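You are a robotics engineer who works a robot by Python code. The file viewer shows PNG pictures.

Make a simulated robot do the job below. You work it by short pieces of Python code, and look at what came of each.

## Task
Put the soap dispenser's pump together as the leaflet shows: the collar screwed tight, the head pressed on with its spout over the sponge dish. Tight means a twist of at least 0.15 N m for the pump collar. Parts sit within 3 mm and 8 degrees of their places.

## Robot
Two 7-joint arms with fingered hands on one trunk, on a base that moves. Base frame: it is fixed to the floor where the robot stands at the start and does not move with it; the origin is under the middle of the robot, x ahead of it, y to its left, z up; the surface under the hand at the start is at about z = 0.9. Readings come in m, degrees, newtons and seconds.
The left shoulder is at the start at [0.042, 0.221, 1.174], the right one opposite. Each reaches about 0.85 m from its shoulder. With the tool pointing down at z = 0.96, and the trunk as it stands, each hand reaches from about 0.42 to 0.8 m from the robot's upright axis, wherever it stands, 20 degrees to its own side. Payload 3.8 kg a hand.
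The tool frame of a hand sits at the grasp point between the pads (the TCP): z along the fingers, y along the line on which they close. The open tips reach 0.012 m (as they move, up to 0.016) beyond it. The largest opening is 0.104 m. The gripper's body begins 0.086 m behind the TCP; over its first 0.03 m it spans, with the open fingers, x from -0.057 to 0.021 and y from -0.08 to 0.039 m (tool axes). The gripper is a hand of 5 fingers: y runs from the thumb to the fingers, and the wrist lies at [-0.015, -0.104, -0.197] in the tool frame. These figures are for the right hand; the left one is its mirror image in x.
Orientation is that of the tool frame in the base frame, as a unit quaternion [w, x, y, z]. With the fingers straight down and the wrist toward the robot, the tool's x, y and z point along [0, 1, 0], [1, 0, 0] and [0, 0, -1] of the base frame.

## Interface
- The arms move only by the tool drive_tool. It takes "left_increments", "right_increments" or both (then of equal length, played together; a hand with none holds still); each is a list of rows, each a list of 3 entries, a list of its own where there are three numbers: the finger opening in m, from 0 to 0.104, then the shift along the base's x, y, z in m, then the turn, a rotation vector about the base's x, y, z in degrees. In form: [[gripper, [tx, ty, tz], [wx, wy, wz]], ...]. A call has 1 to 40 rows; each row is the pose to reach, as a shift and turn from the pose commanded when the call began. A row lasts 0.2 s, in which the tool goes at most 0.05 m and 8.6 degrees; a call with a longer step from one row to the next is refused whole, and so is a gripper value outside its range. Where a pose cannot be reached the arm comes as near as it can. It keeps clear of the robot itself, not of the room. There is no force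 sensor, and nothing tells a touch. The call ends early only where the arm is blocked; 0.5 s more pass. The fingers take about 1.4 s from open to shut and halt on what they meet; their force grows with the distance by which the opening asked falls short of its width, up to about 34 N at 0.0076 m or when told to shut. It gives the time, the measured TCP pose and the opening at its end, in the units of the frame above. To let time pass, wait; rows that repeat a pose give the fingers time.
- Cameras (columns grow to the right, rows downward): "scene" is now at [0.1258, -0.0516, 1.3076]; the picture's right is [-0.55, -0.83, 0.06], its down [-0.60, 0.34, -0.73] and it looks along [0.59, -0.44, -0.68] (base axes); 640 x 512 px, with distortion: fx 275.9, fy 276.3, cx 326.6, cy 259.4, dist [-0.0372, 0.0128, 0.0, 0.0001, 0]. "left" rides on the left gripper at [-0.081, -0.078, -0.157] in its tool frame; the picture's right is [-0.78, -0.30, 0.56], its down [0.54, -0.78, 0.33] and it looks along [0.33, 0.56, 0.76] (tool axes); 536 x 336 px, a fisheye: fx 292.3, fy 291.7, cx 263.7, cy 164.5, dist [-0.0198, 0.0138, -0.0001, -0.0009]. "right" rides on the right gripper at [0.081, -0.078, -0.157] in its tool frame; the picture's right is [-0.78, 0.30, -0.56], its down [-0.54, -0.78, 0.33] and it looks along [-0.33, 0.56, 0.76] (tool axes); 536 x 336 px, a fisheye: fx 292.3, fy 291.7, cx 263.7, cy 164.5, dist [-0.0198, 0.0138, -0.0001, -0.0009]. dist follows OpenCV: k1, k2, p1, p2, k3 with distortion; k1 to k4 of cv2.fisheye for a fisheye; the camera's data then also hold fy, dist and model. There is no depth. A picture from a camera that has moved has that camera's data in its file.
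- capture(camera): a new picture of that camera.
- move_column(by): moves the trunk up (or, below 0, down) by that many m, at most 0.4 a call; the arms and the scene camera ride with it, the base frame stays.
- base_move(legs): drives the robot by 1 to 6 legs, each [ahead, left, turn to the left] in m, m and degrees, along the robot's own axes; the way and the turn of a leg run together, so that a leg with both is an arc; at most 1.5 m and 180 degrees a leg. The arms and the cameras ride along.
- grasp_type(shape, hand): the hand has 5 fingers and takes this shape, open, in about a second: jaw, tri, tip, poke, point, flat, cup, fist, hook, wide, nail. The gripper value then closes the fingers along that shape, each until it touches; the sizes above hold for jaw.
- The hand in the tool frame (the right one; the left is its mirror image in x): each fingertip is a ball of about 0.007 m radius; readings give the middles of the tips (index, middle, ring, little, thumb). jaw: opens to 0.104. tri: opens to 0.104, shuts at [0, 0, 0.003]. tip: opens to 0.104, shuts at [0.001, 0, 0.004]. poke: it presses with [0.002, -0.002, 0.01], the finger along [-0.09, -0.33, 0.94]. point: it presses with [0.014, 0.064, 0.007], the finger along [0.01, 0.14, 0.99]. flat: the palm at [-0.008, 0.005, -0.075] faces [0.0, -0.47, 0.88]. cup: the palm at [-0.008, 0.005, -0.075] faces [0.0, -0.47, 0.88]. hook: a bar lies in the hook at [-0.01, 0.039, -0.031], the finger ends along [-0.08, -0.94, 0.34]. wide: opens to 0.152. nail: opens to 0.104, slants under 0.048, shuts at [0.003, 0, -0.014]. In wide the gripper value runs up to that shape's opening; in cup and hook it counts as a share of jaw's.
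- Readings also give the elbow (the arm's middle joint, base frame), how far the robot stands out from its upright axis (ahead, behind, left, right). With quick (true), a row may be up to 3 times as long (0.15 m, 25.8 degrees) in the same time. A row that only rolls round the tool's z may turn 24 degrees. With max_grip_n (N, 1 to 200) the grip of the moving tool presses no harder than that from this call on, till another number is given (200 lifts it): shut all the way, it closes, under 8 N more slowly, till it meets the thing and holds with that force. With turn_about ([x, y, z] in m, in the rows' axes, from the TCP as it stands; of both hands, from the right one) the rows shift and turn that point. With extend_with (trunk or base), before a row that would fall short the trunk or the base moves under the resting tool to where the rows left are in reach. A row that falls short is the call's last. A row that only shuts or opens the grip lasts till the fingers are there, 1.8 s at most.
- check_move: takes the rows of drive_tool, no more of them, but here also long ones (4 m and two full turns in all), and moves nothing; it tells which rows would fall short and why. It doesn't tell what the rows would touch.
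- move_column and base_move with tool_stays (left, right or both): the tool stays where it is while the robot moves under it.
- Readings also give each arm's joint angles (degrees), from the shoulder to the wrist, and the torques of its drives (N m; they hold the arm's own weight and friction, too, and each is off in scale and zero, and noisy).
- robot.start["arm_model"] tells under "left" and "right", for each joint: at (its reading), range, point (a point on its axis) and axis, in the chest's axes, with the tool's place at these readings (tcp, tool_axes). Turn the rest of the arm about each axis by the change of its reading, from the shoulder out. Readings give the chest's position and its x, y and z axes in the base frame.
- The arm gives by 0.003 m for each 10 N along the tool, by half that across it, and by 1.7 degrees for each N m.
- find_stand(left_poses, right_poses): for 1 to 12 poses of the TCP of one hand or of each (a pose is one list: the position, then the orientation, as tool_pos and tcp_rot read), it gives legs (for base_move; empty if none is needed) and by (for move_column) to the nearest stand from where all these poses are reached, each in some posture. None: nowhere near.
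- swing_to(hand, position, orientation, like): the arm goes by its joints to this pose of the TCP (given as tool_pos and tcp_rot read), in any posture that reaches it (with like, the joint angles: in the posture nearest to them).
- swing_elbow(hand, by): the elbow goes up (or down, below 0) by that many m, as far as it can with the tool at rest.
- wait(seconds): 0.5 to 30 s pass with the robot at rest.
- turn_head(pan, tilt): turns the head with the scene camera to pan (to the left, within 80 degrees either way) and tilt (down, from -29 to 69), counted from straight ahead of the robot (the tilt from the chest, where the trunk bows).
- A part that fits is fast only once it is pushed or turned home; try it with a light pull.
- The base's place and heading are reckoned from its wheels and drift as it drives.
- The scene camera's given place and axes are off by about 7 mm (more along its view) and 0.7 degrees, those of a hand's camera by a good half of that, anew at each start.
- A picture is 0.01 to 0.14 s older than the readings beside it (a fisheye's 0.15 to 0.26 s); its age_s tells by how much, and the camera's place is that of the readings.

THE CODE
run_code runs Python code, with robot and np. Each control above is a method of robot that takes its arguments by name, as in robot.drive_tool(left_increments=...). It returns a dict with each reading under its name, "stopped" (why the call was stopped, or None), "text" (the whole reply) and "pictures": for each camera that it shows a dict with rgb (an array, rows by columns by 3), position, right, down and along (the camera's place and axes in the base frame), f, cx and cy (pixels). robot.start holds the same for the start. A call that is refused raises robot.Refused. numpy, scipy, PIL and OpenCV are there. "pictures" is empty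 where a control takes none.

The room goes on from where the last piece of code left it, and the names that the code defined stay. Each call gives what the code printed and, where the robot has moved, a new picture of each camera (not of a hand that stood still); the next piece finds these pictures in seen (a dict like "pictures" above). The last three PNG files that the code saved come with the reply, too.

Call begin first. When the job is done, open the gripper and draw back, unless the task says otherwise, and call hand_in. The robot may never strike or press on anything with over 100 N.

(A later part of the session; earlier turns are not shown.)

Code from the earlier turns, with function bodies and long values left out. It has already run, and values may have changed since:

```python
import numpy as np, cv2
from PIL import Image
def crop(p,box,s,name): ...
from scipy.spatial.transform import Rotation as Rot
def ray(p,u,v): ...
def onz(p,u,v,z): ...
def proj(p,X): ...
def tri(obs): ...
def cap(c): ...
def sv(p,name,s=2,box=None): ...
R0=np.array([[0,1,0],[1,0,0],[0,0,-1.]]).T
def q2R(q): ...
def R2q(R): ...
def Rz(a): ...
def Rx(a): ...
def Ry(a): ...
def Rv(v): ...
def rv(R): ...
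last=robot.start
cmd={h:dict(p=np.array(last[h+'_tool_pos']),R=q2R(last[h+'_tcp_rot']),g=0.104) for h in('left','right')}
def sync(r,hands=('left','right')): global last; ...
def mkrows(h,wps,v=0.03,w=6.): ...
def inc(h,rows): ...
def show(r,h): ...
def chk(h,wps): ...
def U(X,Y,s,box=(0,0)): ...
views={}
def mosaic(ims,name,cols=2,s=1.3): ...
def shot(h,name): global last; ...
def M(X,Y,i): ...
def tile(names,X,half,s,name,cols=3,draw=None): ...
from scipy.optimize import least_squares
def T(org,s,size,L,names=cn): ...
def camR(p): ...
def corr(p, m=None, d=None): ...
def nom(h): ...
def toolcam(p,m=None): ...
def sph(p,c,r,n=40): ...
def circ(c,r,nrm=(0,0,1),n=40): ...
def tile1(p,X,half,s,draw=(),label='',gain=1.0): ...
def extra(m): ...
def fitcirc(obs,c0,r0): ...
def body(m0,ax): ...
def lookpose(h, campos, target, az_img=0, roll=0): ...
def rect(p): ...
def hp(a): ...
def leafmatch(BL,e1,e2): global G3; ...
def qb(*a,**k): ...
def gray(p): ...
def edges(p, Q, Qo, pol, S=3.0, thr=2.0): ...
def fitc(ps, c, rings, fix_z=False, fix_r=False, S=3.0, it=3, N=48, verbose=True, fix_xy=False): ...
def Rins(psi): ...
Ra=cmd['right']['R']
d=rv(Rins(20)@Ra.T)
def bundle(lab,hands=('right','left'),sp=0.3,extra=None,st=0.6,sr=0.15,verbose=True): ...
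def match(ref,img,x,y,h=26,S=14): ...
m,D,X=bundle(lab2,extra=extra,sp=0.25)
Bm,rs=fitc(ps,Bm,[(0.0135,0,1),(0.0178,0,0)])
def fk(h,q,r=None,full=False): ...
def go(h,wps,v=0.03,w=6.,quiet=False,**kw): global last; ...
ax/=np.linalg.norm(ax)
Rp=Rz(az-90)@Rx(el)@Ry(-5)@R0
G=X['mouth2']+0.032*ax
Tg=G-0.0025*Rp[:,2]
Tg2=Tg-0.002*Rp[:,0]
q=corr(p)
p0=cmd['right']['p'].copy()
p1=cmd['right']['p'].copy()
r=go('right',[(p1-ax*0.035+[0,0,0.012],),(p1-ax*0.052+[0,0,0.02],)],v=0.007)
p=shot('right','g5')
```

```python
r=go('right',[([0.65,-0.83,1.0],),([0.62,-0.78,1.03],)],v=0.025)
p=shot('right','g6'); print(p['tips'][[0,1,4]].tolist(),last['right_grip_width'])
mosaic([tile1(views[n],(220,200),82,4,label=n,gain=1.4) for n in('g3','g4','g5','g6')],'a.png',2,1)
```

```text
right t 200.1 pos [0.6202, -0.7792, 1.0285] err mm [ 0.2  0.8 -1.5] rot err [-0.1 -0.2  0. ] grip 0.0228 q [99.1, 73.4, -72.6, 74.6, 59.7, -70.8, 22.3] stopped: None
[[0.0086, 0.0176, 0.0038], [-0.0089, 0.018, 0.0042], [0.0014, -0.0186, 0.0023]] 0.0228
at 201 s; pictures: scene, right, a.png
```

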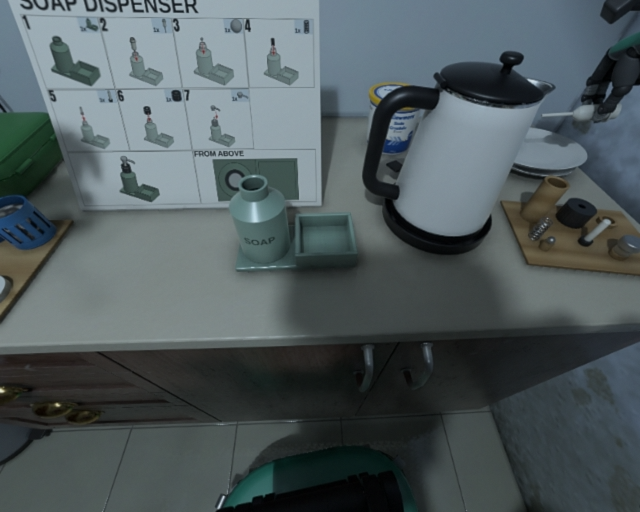

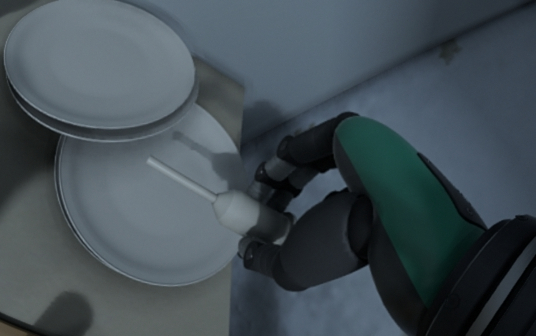

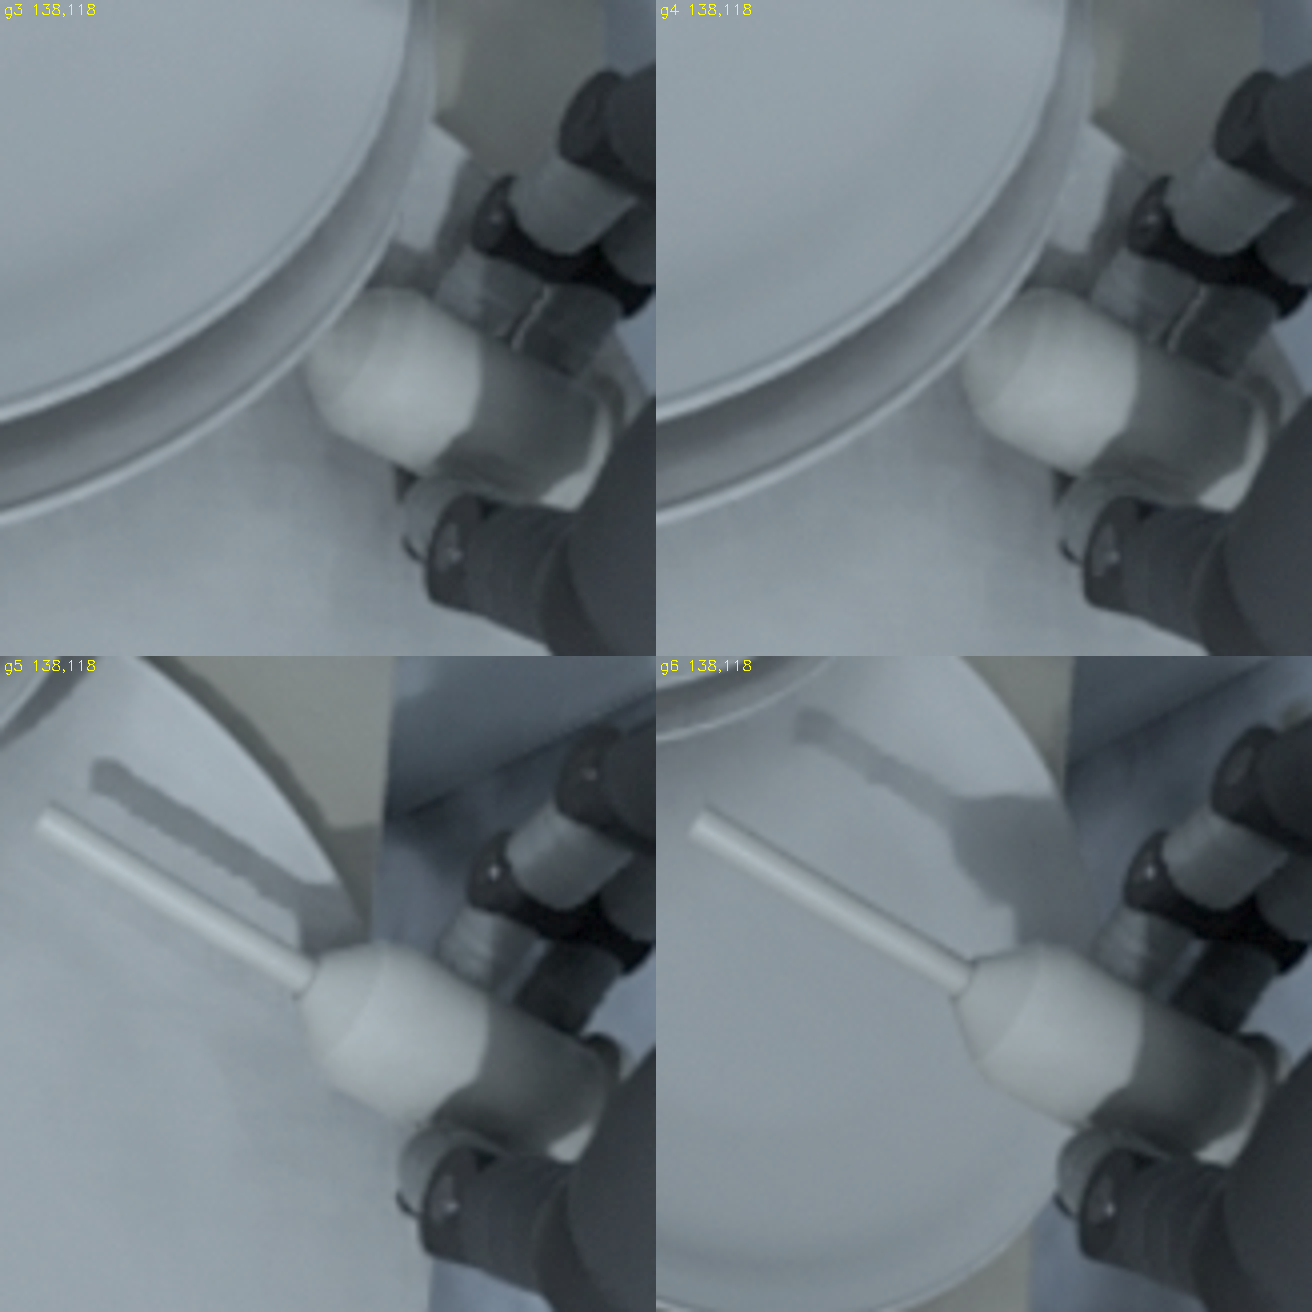

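```python
r=go('right',[([0.55,-0.75,1.12],Rz(-25)@R0),([0.50,-0.70,1.19],)],v=0.035)
r=robot.move_column(by=0.05); sync(r); show(r,'right'); print(r['chest position'],r['left_tool_pos'])
pL,RL=lookpose('left',np.array([0.39,-0.015,1.115]),Bm+[0,0,0.02],30,0)
print(pL,'wrist',pL+RL@[0.015,-0.104,-0.197])
r=go('left',[(pL,RL)],v=0.04,w=8)
p=shot('right','g7'); print(p['tips'][[0,1,4]].tolist(),last['right_grip_width'])
mosaic([tile1(views[n],(220,200),82,4,label=n,gain=1.4) for n in('g6','g7')],'a.png',2,1)
```

```text
right t 204.7 pos [0.501, -0.6981, 1.1869] err mm [ 1.   1.9 -3.1] rot err [-0.1  0.2  0.3] grip 0.0228 q [113.4, 78.9, -59.0, 90.3, 71.3, -103.0, 27.0] stopped: None
right t 206.0 pos [0.5027, -0.6994, 1.2393] err mm [0. 0. 0.] rot err [0. 0. 0.] grip 0.0228 q [81.4, 68.2, -23.0, 88.1, 56.8, -109.8, 22.1] stopped: None
[0.034, -0.1909, 1.1875] [0.4733, 0.1157, 1.2125]
[ 0.5563 -0.0901  1.0518] wrist [0.4267 0.0848 1.1014]
left t 207.8 pos [0.5535, -0.0874, 1.055] err mm [-2.8  2.7  3.2] rot err [-0.3 -0.3  0.3] grip 0.0187 q [49.6, 70.3, -52.5, 120.0, 99.7, -6.0, -13.0] stopped: None
[[0.0086, 0.0176, 0.0038], [-0.0089, 0.018, 0.0042], [0.0008, -0.0175, 0.0032]] 0.0228
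at 208 s; pictures: scene, right, left, a.png
```

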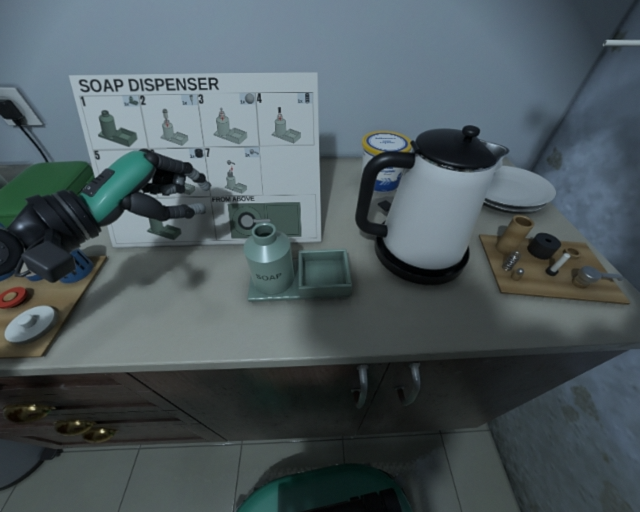

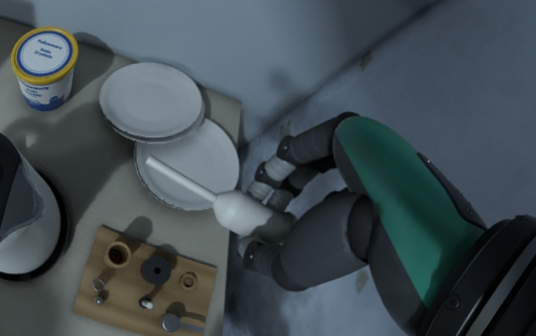

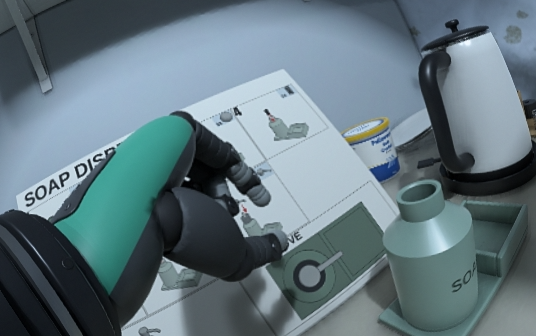

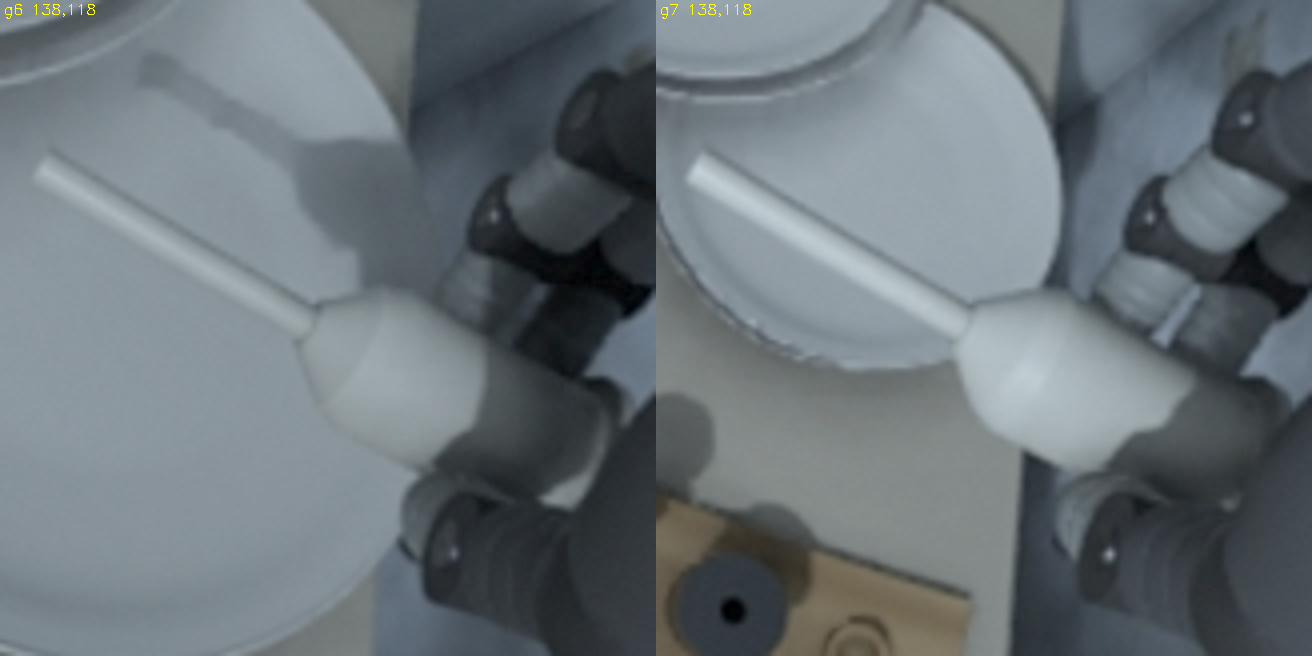

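```python
Rm1=Rv(d*0.25)@Ra
path=[([0.49,-0.50,1.25],Rm1),([0.50,-0.24,1.23],Rv(d*0.4)@Ra),([0.515,-0.19,1.19],Rv(d*0.7)@Ra),([0.495,-0.178,1.16],Rins(20))]
rr=chk('right',path)
if 'every row' in rr['text']:
    for wp in path:
        r=go('right',[wp],v=0.035); print(r['right_elbow'])
        if r['stopped']: break
    shot('right','h0'); shot('left','lh0'); sv(views['lh0'],'a.png',2.4); sv(views['h0'],'b.png',2.4)
```

```text
every row is in reach
right fingertips at the last pose, as now bent (base frame): [[0.49, -0.16, 1.151], [0.49, -0.16, 1.169], [0.433, -0.204, 1.185], [0.428, -0.208, 1.197], [0.502, -0.194, 1.16]]
right t 210.2 pos [0.4885, -0.5, 1.2502] err mm [-1.5  0.   0.2] rot err [-0.1 -0.4 -0.5] grip 0.0228 q [74.5, 67.9, -21.4, 127.3, 59.8, -98.3, 27.3] stopped: None
[0.1952, -0.6782, 1.16]
right t 212.4 pos [0.4971, -0.2398, 1.2284] err mm [-2.9  0.2 -1.6] rot err [ 0.3 -0.1 -0.3] grip 0.0228 q [92.2, 28.2, -55.9, 128.8, 29.9, -108.3, 36.8] stopped: None
[0.3399, -0.5301, 1.1735]
right t 214.4 pos [0.5126, -0.1909, 1.1893] err mm [-2.4 -0.9 -0.7] rot err [ 0.4 -0.1  0.1] grip 0.0219 q [86.1, 43.2, -70.6, 138.5, 11.5, -68.0, 16.8] stopped: None
[0.3039, -0.5912, 1.1461]
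right t 216.3 pos [0.4918, -0.1768, 1.1594] err mm [-3.2  1.2 -0.6] rot err [0.5 0.1 0.4] grip 0.0217 q [87.3, 61.4, -82.0, 138.1, 5.6, -19.3, -8.7] stopped: None
[0.241, -0.656, 1.1576]
at 217 s; pictures: scene, right, a.png, b.png
```

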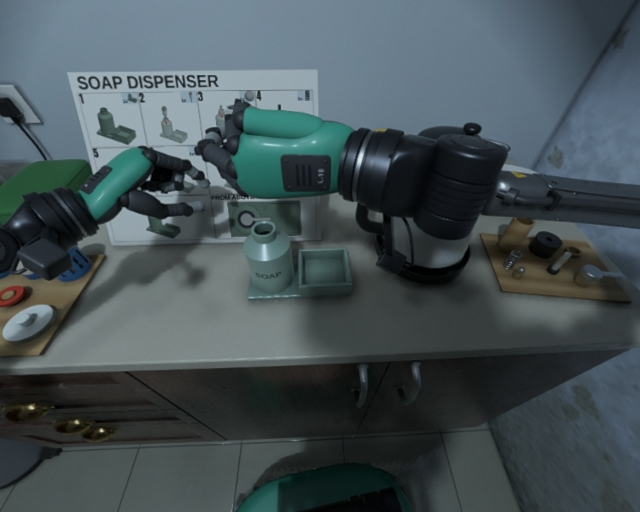

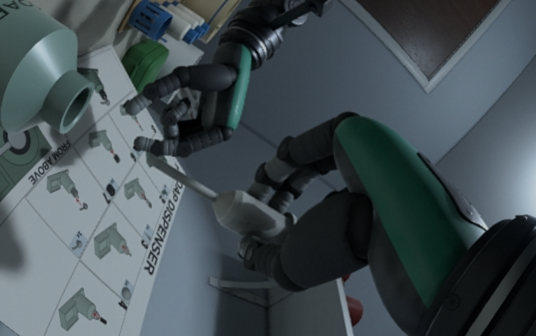

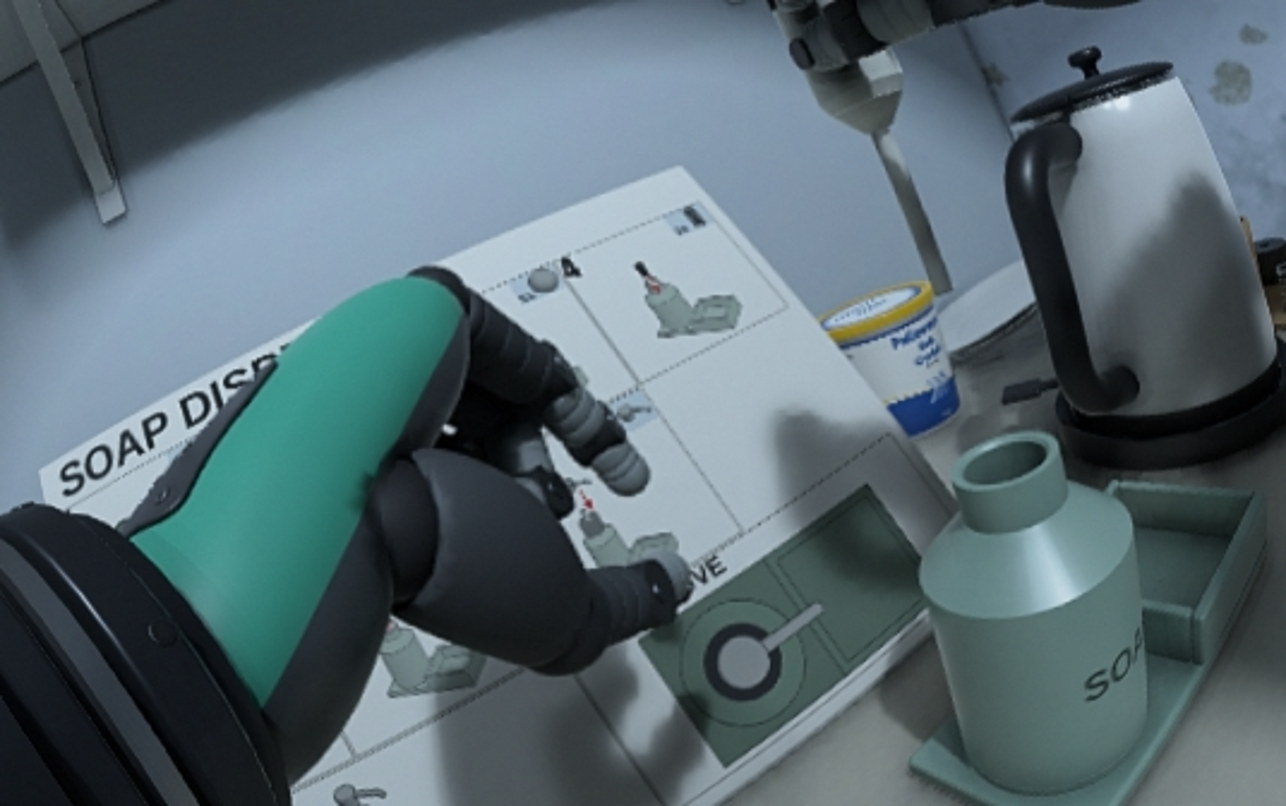

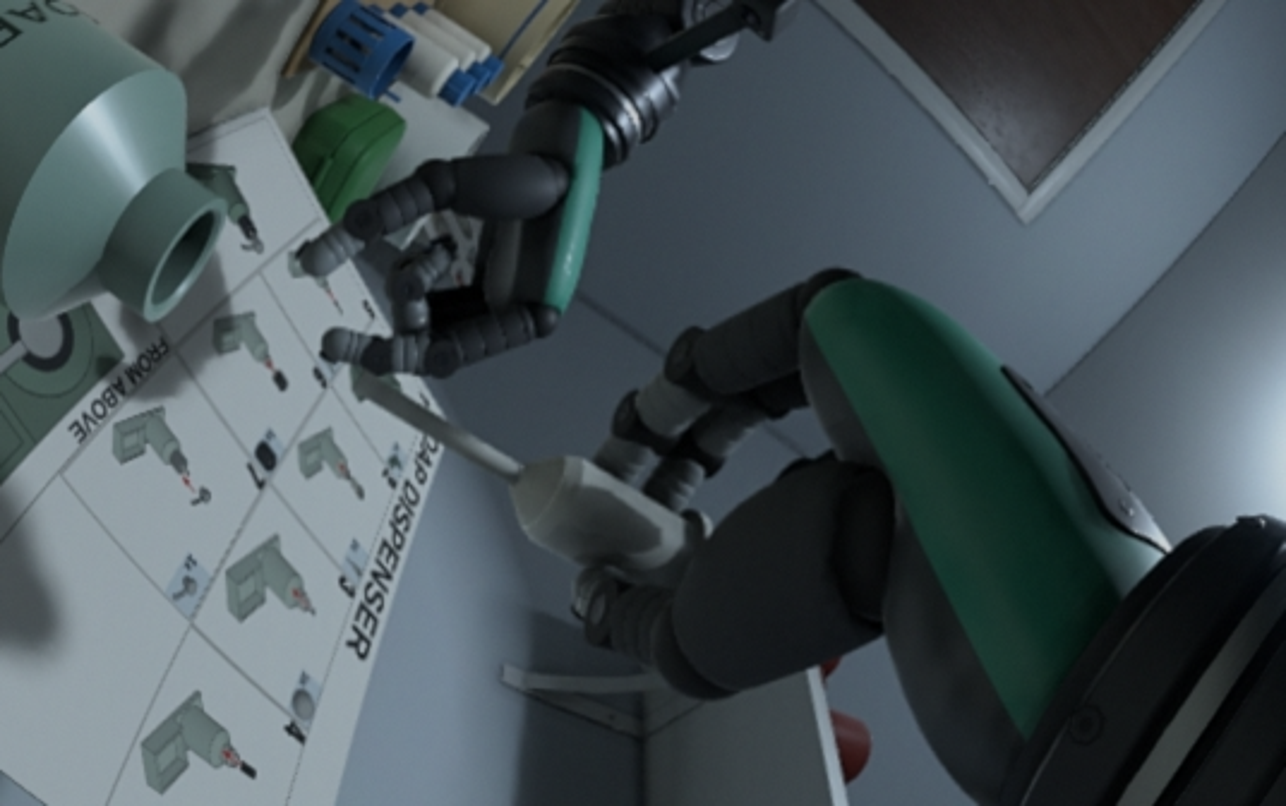

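```python
def anchor(p,c,rings,S=4,N=48,verbose=True):
    q=corr(p); dv=c-q['position']; dv/=np.linalg.norm(dv); a=np.cross(dv,[0,0,1.]);a/=np.linalg.norm(a); b=np.cross(a,dv); x=np.zeros(2)
    for k in range(4):
        cc=c+(a*x[0]+b*x[1])/1000
        E=[(r_,dz)+edges(q,circ(cc+[0,0,dz],r_,n=N),circ(cc+[0,0,dz],r_*1.05,n=N),pol,S if k==0 else 2) for r_,dz,pol in rings]
        f=lambda x: np.concatenate([np.sum((proj(q,circ(c+[0,0,dz]+(a*x[0]+b*x[1])/1000,r_,n=N))-e)*n,1)[ok] for r_,dz,e,n,ok in E])
        s=least_squares(f,x,loss='cauchy',f_scale=0.4); x=s.x
    if verbose: print('anchor shift mm (lateral, up)',np.round(x,2),'n',len(s.fun),'med',np.round(np.median(np.abs(s.fun)),2))
    q['position']=q['position']-(a*x[0]+b*x[1])/1000
    return q
MR=[(0.0132,0,1),(0.0176,0,0)]
qr=anchor(views['h0'],Bm,MR); ql=anchor(views['lh0'],Bm,MR)
tp=views['h0']['tp']
mosaic([tile1(qr,Bm,36,6,[circ(Bm,rs[0]),circ(Bm,rs[1])],'r',1.2),tile1(qr,tp-[0,0,0.079],36,6,[],'r',1.4),tile1(qr,tp-[0,0,0.025],36,6,[],'r',1.4),
        tile1(ql,Bm,36,6,[circ(Bm,rs[0]),circ(Bm,rs[1])],'l',1.2),tile1(ql,tp-[0,0,0.079],36,6,[],'l',1.2),tile1(ql,tp-[0,0,0.025],36,6,[],'l',1.2)],'a.png',3,1)
```

```text
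anchor shift mm (lateral, up) [-0.06  0.66] n 84 med 0.52
anchor shift mm (lateral, up) [-0.12 -0.46] n 83 med 0.42
at 217 s; pictures: a.png
```

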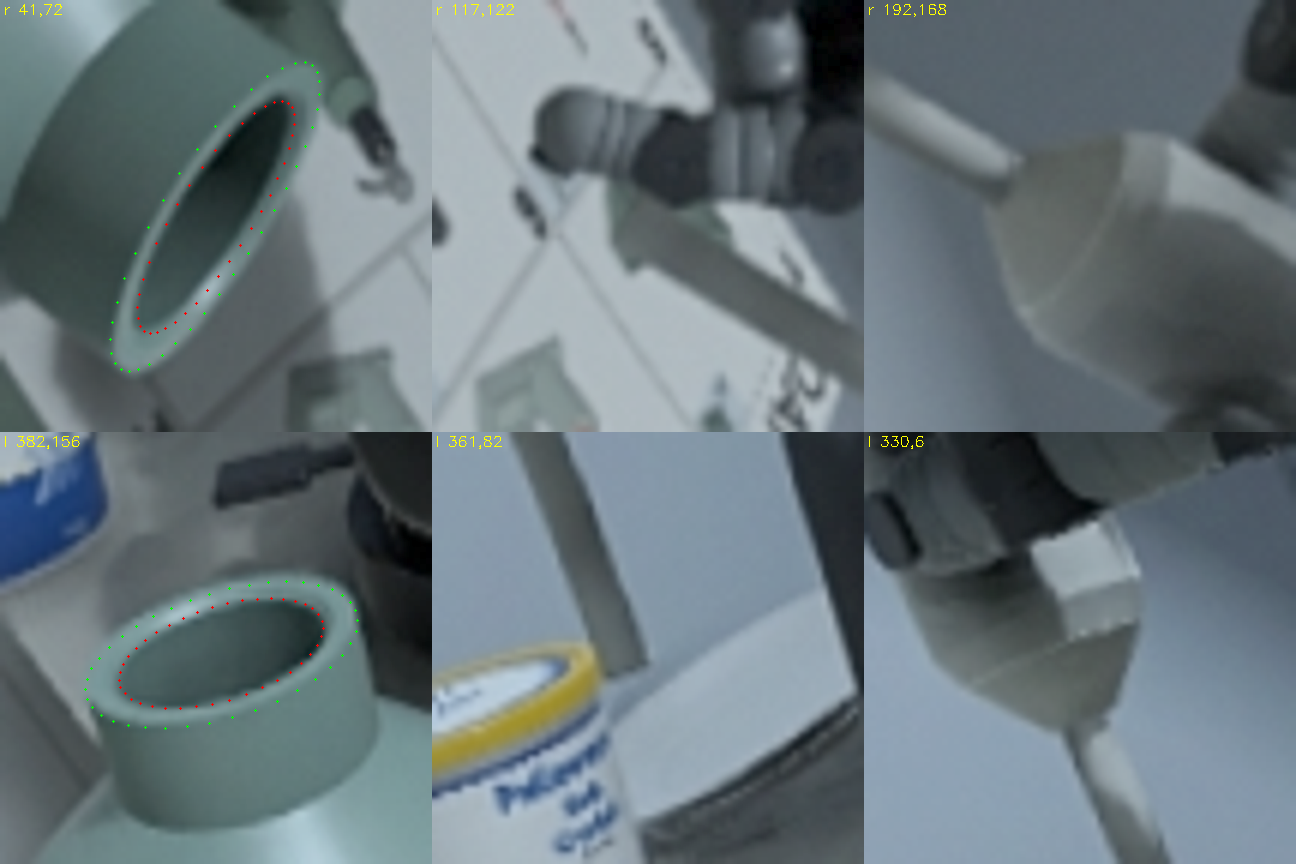

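```python
tipW,e=tri([(qr,*U(190,225,6,(117,122))),(ql,*U(194,238,6,(361,82)))]); print(tipW,e)
jW,e=tri([(qr,*U(143,181,6,(192,168))),(ql,*U(223,294,6,(330,6)))]); print(jW,e)
a_=tipW-jW; print(np.linalg.norm(a_),a_/np.linalg.norm(a_)); a_/=np.linalg.norm(a_)
tR=views['h0']['tR']; print('in tool',tR.T@(tipW-tp),tR.T@(jW-tp))
def align(a,b):
    c=np.cross(a,b); s=np.linalg.norm(c); return np.eye(3) if s<1e-9 else Rot.from_rotvec(c/s*np.arctan2(s,a@b)).as_matrix()
dR=align(a_,np.array([0,0,-1.])); print(rv(dR))
jN=tp+dR@(jW-tp)   # joint after the turn
tgt=Bm+[0,0,0.030]
newp=cmd['right']['p']+(tgt-jN); newR=dR@cmd['right']['R']; print(newp)
r=go('right',[(newp+[0,0,0.03],newR)],v=0.015); print(r['right_elbow'])
shot('right','h1'); shot('left','lh1')
qr=anchor(views['h1'],Bm,MR); ql=anchor(views['lh1'],Bm,MR)
def bodyv(j): return [circ(j+[0,0,0.011],0.0125),circ(j,0.003,n=10),circ(j-[0,0,0.047],0.0028,n=10),circ(Bm,rs[0]),circ(j+[0,0,0.03],0.0125)]
jE=tgt+[0,0,0.03]
mosaic([tile1(q,Bm+[0,0,0.04],85,4,bodyv(jE),'',1.3) for q in(qr,ql)],'a.png',2,1)
```

```text
[ 0.4957 -0.176   1.0786] [[0.1, 0.1], [0.0, 0.1]]
[ 0.4948 -0.175   1.1265] [[-0.1, -0.1], [-0.0, -0.1]]
0.047874881993131356 [ 0.019  -0.0199 -0.9996]
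in tool [ 0.0808 -0.0011  0.0038] [0.0329 0.0005 0.0032]
[1.1386 1.0878 0.    ]
[ 0.4937 -0.1799  1.0875]
right t 218.3 pos [0.4906, -0.1811, 1.1182] err mm [-3.1 -1.2  0.7] rot err [ 0.2 -0.   0.4] grip 0.0217 q [74.2, 61.9, -77.7, 137.9, -5.4, -17.5, -5.7] stopped: None
[0.2287, -0.6566, 1.125]
anchor shift mm (lateral, up) [0.22 1.04] n 74 med 0.38
anchor shift mm (lateral, up) [-0.21 -0.41] n 81 med 0.39
at 219 s; pictures: scene, right, a.png
```

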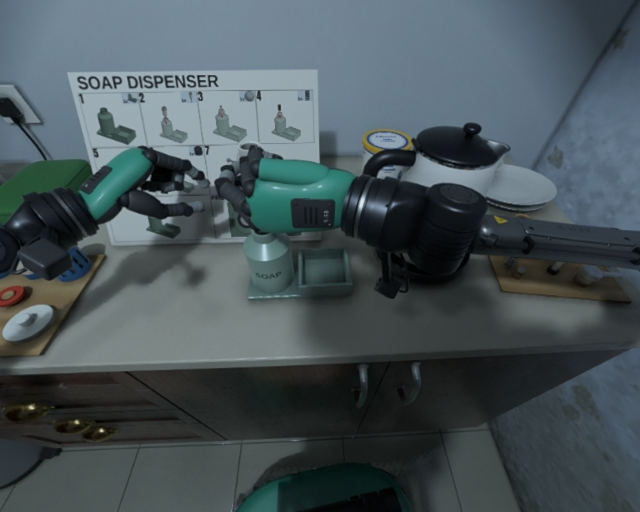

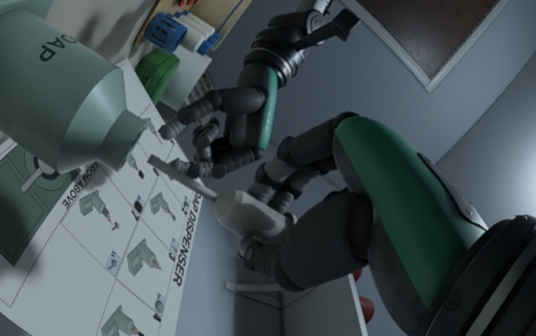

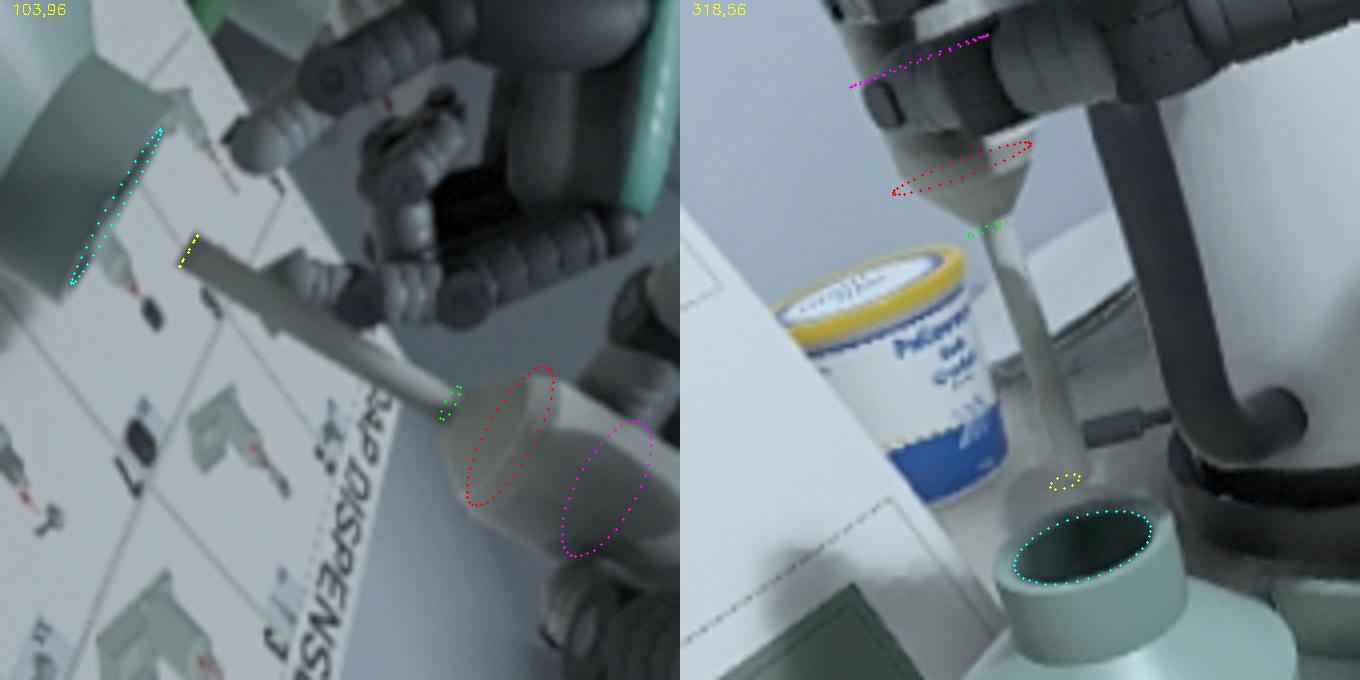

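```python
newp=newp+0.0012*np.array([0.84,0.54,0])
r=go('right',[(newp+[0,0,-0.029],)],v=0.012); print(r['right_elbow'])
shot('right','h2'); shot('left','lh2')
qr=corr(views['h2']); ql=anchor(views['lh2'],Bm,MR)
def bodyv(j): return [circ(j+[0,0,0.011],0.0125),circ(j,0.003,n=10),circ(Bm,rs[1]),circ(Bm,rs[0]),circ(Bm-[0,0,0.016],rs[1])]
jE=Bm+[0,0,0.002]
mosaic([tile1(q,Bm+[0,0,0.008],48,7,bodyv(jE),'',1.4) for q in(qr,ql)],'a.png',2,1)
```

```text
right t 220.8 pos [0.4924, -0.1794, 1.0578] err mm [-2.3 -0.1 -0.7] rot err [0.1 0.1 0.3] grip 0.0203 q [58.1, 59.4, -72.9, 134.2, -22.4, -14.4, -0.9] stopped: None
[0.2143, -0.6486, 1.0809]
anchor shift mm (lateral, up) [-0.27 -0.26] n 64 med 0.5
at 222 s; pictures: scene, right, a.png
```

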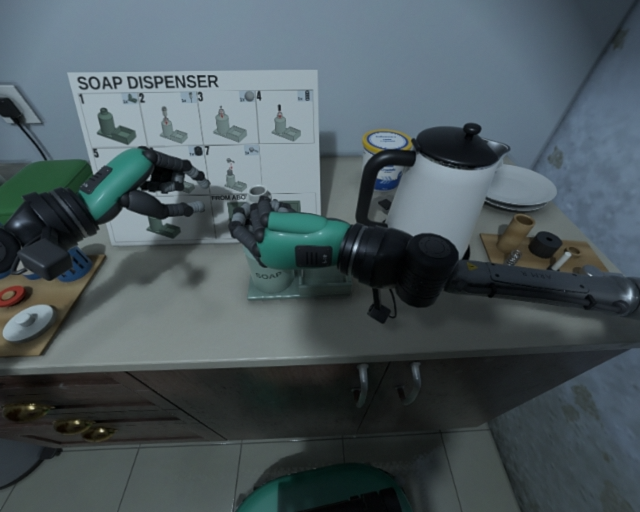

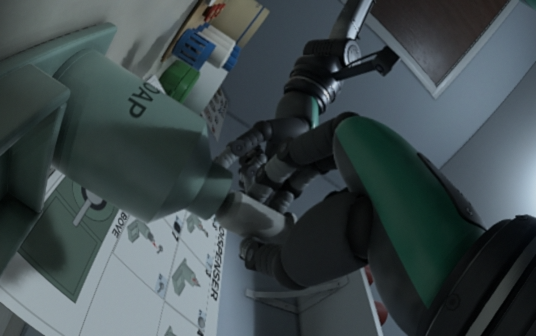

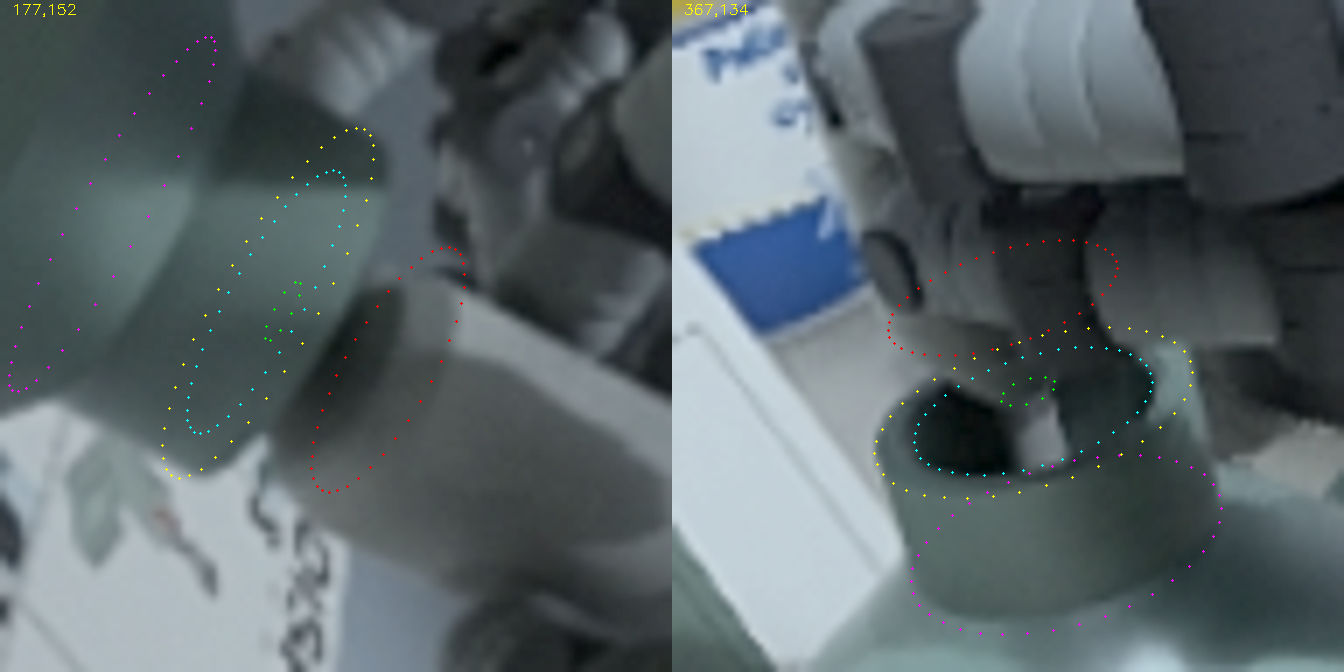

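```python
pp=cmd['right']['p']+[-0.0017,0.0016,0]
r=go('right',[(pp+[0,0,-0.002],),(pp+[0,0,-0.014],)],v=0.004); print(r['right_elbow'])
shot('right','h3'); shot('left','lh3')
mosaic([tile1(corr(views[n]),Bm+[0,0,0.008],60,5,[circ(Bm,rs[1])],'',1.4) for n in('h3','lh3')],'a.png',2,1)
```

```text
right t 223.1 pos [0.4906, -0.1784, 1.0444] err mm [-2.4 -0.7 -0.1] rot err [0.1 0.1 0.3] grip 0.0209 q [53.9, 58.4, -71.4, 133.3, -25.7, -13.8, -0.7] stopped: None
[0.2107, -0.6461, 1.0655]
at 224 s; pictures: scene, right, a.png
```

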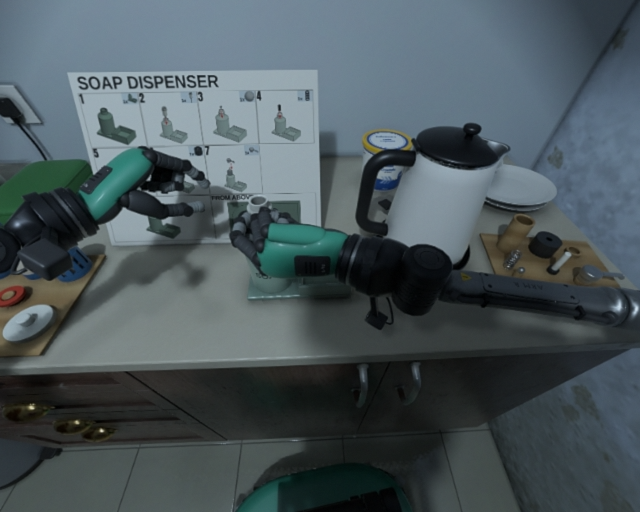

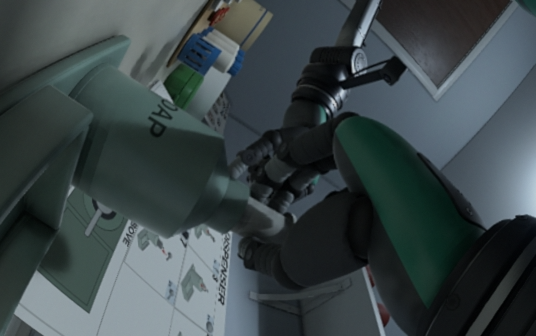

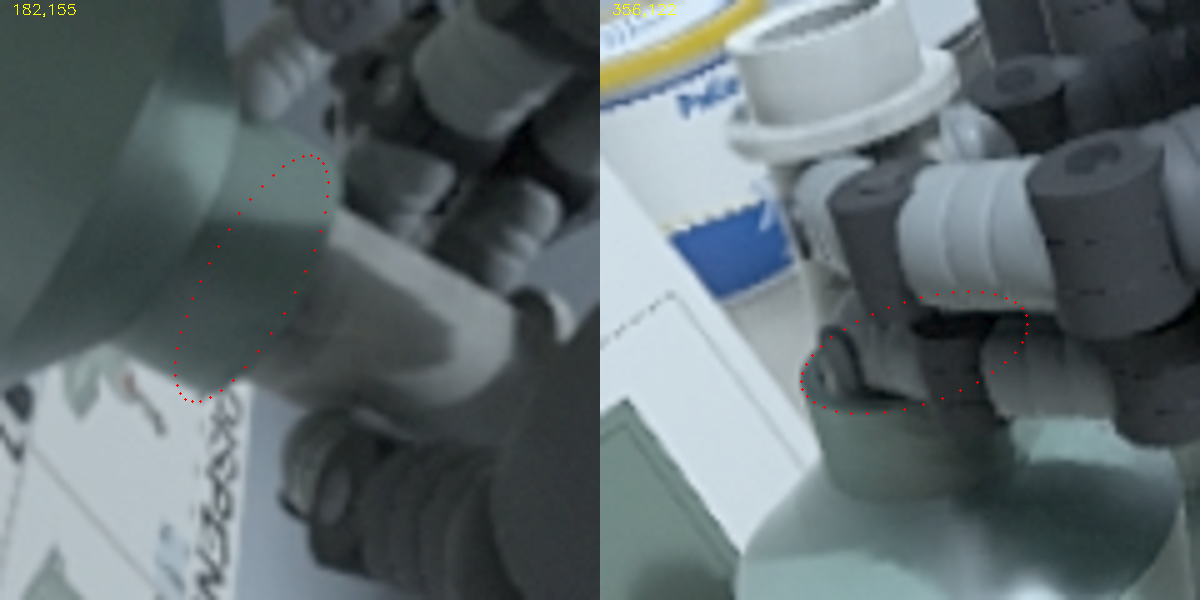

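```python
r=go('right',[(None,None,0.027),(None,),(None,),(None,None,0.032),(None,),(None,None,0.038),(None,),(None,None,0.05),(None,)])
shot('right','h4'); shot('left','lh4')
mosaic([tile1(corr(views[n]),Bm+[0,0,0.008],60,5,[circ(Bm,rs[1])],'',1.4) for n in('h4','lh4')],'a.png',2,1)
```

```text
right t 227.2 pos [0.4907, -0.1784, 1.0445] err mm [-2.3 -0.7 -0. ] rot err [0.1 0.1 0.3] grip 0.049 q [53.9, 58.4, -71.4, 133.3, -25.7, -13.8, -0.7] stopped: None
at 228 s; pictures: scene, right, a.png
```

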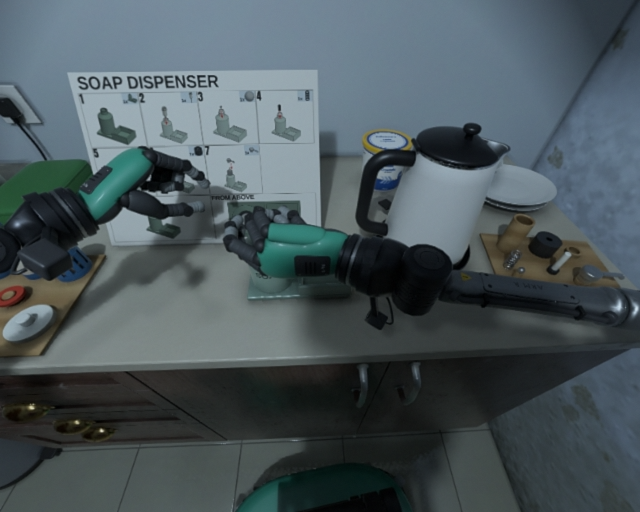

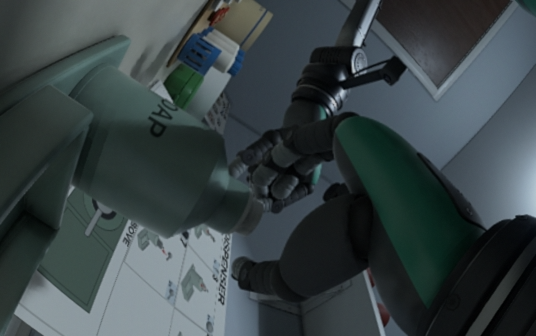

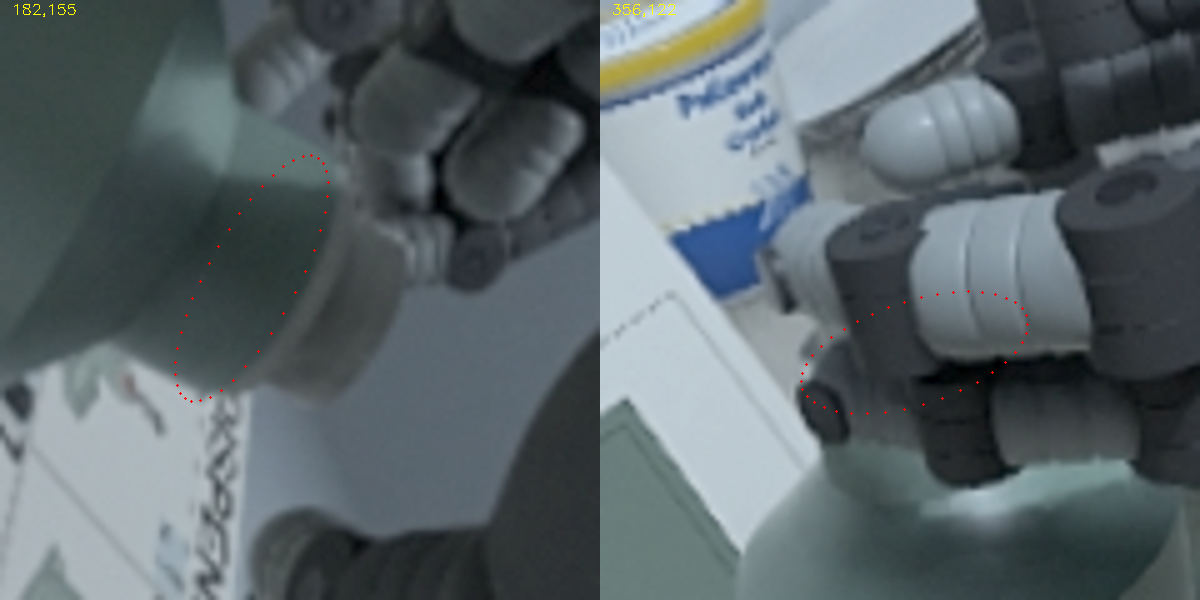

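```python
r=go('right',[([0.495,-0.178,1.16],)],v=0.02); print(r['right_elbow'])
r=go('right',[([0.515,-0.19,1.19],Rv(d*0.7)@Ra),([0.50,-0.22,1.19],Rv(d*0.4)@Ra),([0.47,-0.22,1.14],Rz(10)@R0)]); print(r['right_elbow'])
r=robot.grasp_type(shape='tip',hand='right'); cmd['right']['g']=0.104
r=go('right',[(None,None,0.03)],quiet=True)
r=go('right',[([0.48,-0.215,1.08],Rz(15)@R0)],v=0.02); print(r['right_elbow'])
shot('right','i0'); shot('left','li0')
mosaic([tile1(corr(views[n]),Bm+[0,0,0.008],42,8,[circ(Bm+[0,0,0.0145],0.0125)],'',1.1) for n in('i0','li0')],'a.png',2,1)
```

```text
right t 230.1 pos [0.4937, -0.1781, 1.1599] err mm [-1.3 -0.1 -0.1] rot err [0.1 0.1 0.3] grip 0.049 q [87.0, 61.4, -81.7, 137.8, 5.5, -19.0, -7.3] stopped: None
[0.2364, -0.6579, 1.1574]
right t 235.3 pos [0.4643, -0.22, 1.1409] err mm [-5.7  0.   0.9] rot err [ 0.2  0.1 -0.5] grip 0.0491 q [94.7, 31.6, -59.9, 118.4, 65.9, -104.9, 66.5] stopped: None
[0.3346, -0.5434, 1.1857]
right t 239.9 pos [0.476, -0.217, 1.0799] err mm [-4.  -2.  -0.1] rot err [-0.2 -0.  -0.3] grip 0.0316 q [90.3, 36.0, -67.0, 121.3, 61.6, -94.4, 63.4] stopped: None
[0.3234, -0.5628, 1.1669]
at 241 s; pictures: scene, right, a.png
```

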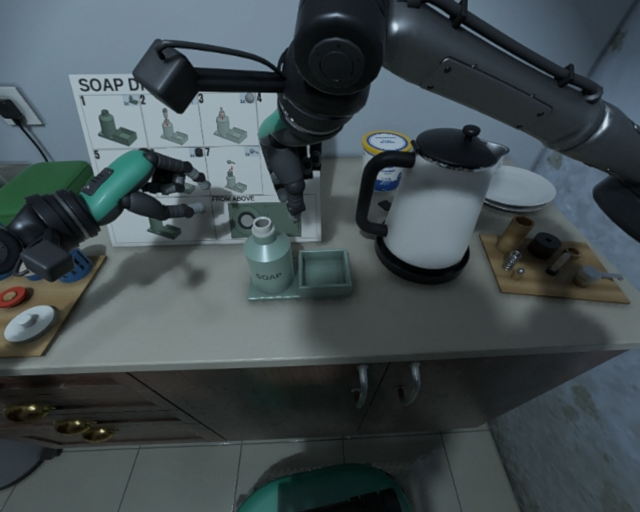

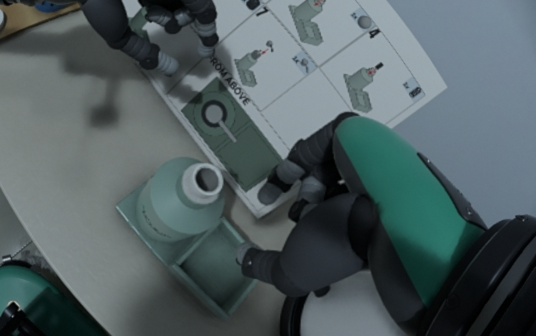

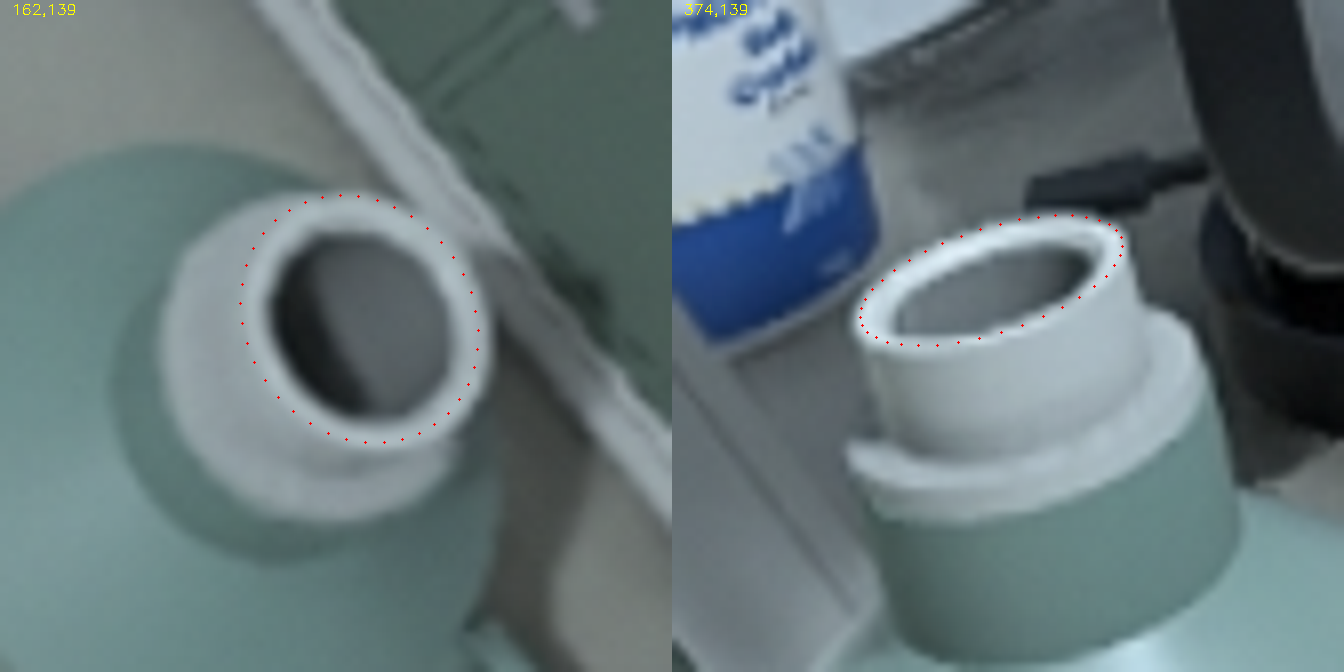

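```python
cmd['right']['p']=cmd['right']['p']+[-0.004,-0.001,0]
Hm,hr=fitc([corr(views[n]) for n in('i0','li0')],Bm+[0,0,0.0145],[(0.0095,0,1),(0.0127,0,-1)])
r=go('right',[([0.46,-0.25,1.19],Rz(10)@R0),([0.43,-0.50,1.22],Rz(10)@R0),([0.42,-0.68,1.12],Rz(10)@R0)]); print(r['right_elbow'])
poses=[([0.43,-0.69,1.0],Rz(0)@Ry(-38)@R0),([0.44,-0.66,0.995],Rz(45)@Ry(-30)@R0)]
for p,R in poses: print('cam at',p+R@[0.081,-0.078,-0.157],'wrist',p+R@[-0.015,-0.104,-0.197],'thumb',p+R@[0,-0.022,0.003])
chk('right',poses)
for i,(p,R) in enumerate(poses):
    r=go('right',[(p,R)],v=0.025); print(r['right_elbow'])
    if r['stopped']: break
    shot('right','j%d'%i)
ball=X['ball'].copy(); spr=X['spring'].copy()
mosaic([tile1(corr(views[n]),(ball+spr)/2-[0,0,0.008],48,7,[sph(corr(views[n]),ball,0.006),circ(spr,0.008)],n,1.3) for n in('j0','j1')],'a.png',2,1)
```

```text
c [ 0.4934 -0.1772  1.0373] r [0.0096 0.0131] n 193 med res 0.31
right t 245.6 pos [0.4215, -0.6781, 1.1221] err mm [1.5 1.9 2.1] rot err [ 0.3  0.  -0.2] grip 0.0317 q [86.6, 107.6, -59.0, 108.0, 104.6, -72.9, -6.8] stopped: None
[0.0114, -0.6982, 1.2039]
cam at [ 0.2719 -0.609   1.0757] wrist [ 0.2268 -0.705   1.0912] thumb [ 0.4145 -0.69    0.9841]
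cam at [ 0.2795 -0.706   1.092 ] wrist [ 0.3173 -0.8039  1.1136] thumb [ 0.4276 -0.6724  0.9814]
every row is in reach
right fingertips at the last pose, as now bent (base frame): [[0.457, -0.644, 1.003], [0.429, -0.684, 1.034], [0.435, -0.7, 1.039], [0.44, -0.711, 1.044], [0.428, -0.672, 0.981]]
right t 247.8 pos [0.4309, -0.6885, 0.9987] err mm [ 0.9  1.5 -1.3] rot err [ 0.3 -0.  -0.2] grip 0.0317 q [104.6, 130.9, -110.3, 125.0, 106.3, -7.8, -29.4] stopped: None
[-0.0947, -0.6514, 1.1416]
right t 250.2 pos [0.4403, -0.6582, 0.9953] err mm [0.3 1.8 0.3] rot err [-0.   0.2 -0.2] grip 0.0317 q [135.5, 114.3, -124.5, 94.7, 137.5, -64.1, -73.8] stopped: None
[0.0082, -0.6882, 1.103]
at 251 s; pictures: scene, right, a.png
```

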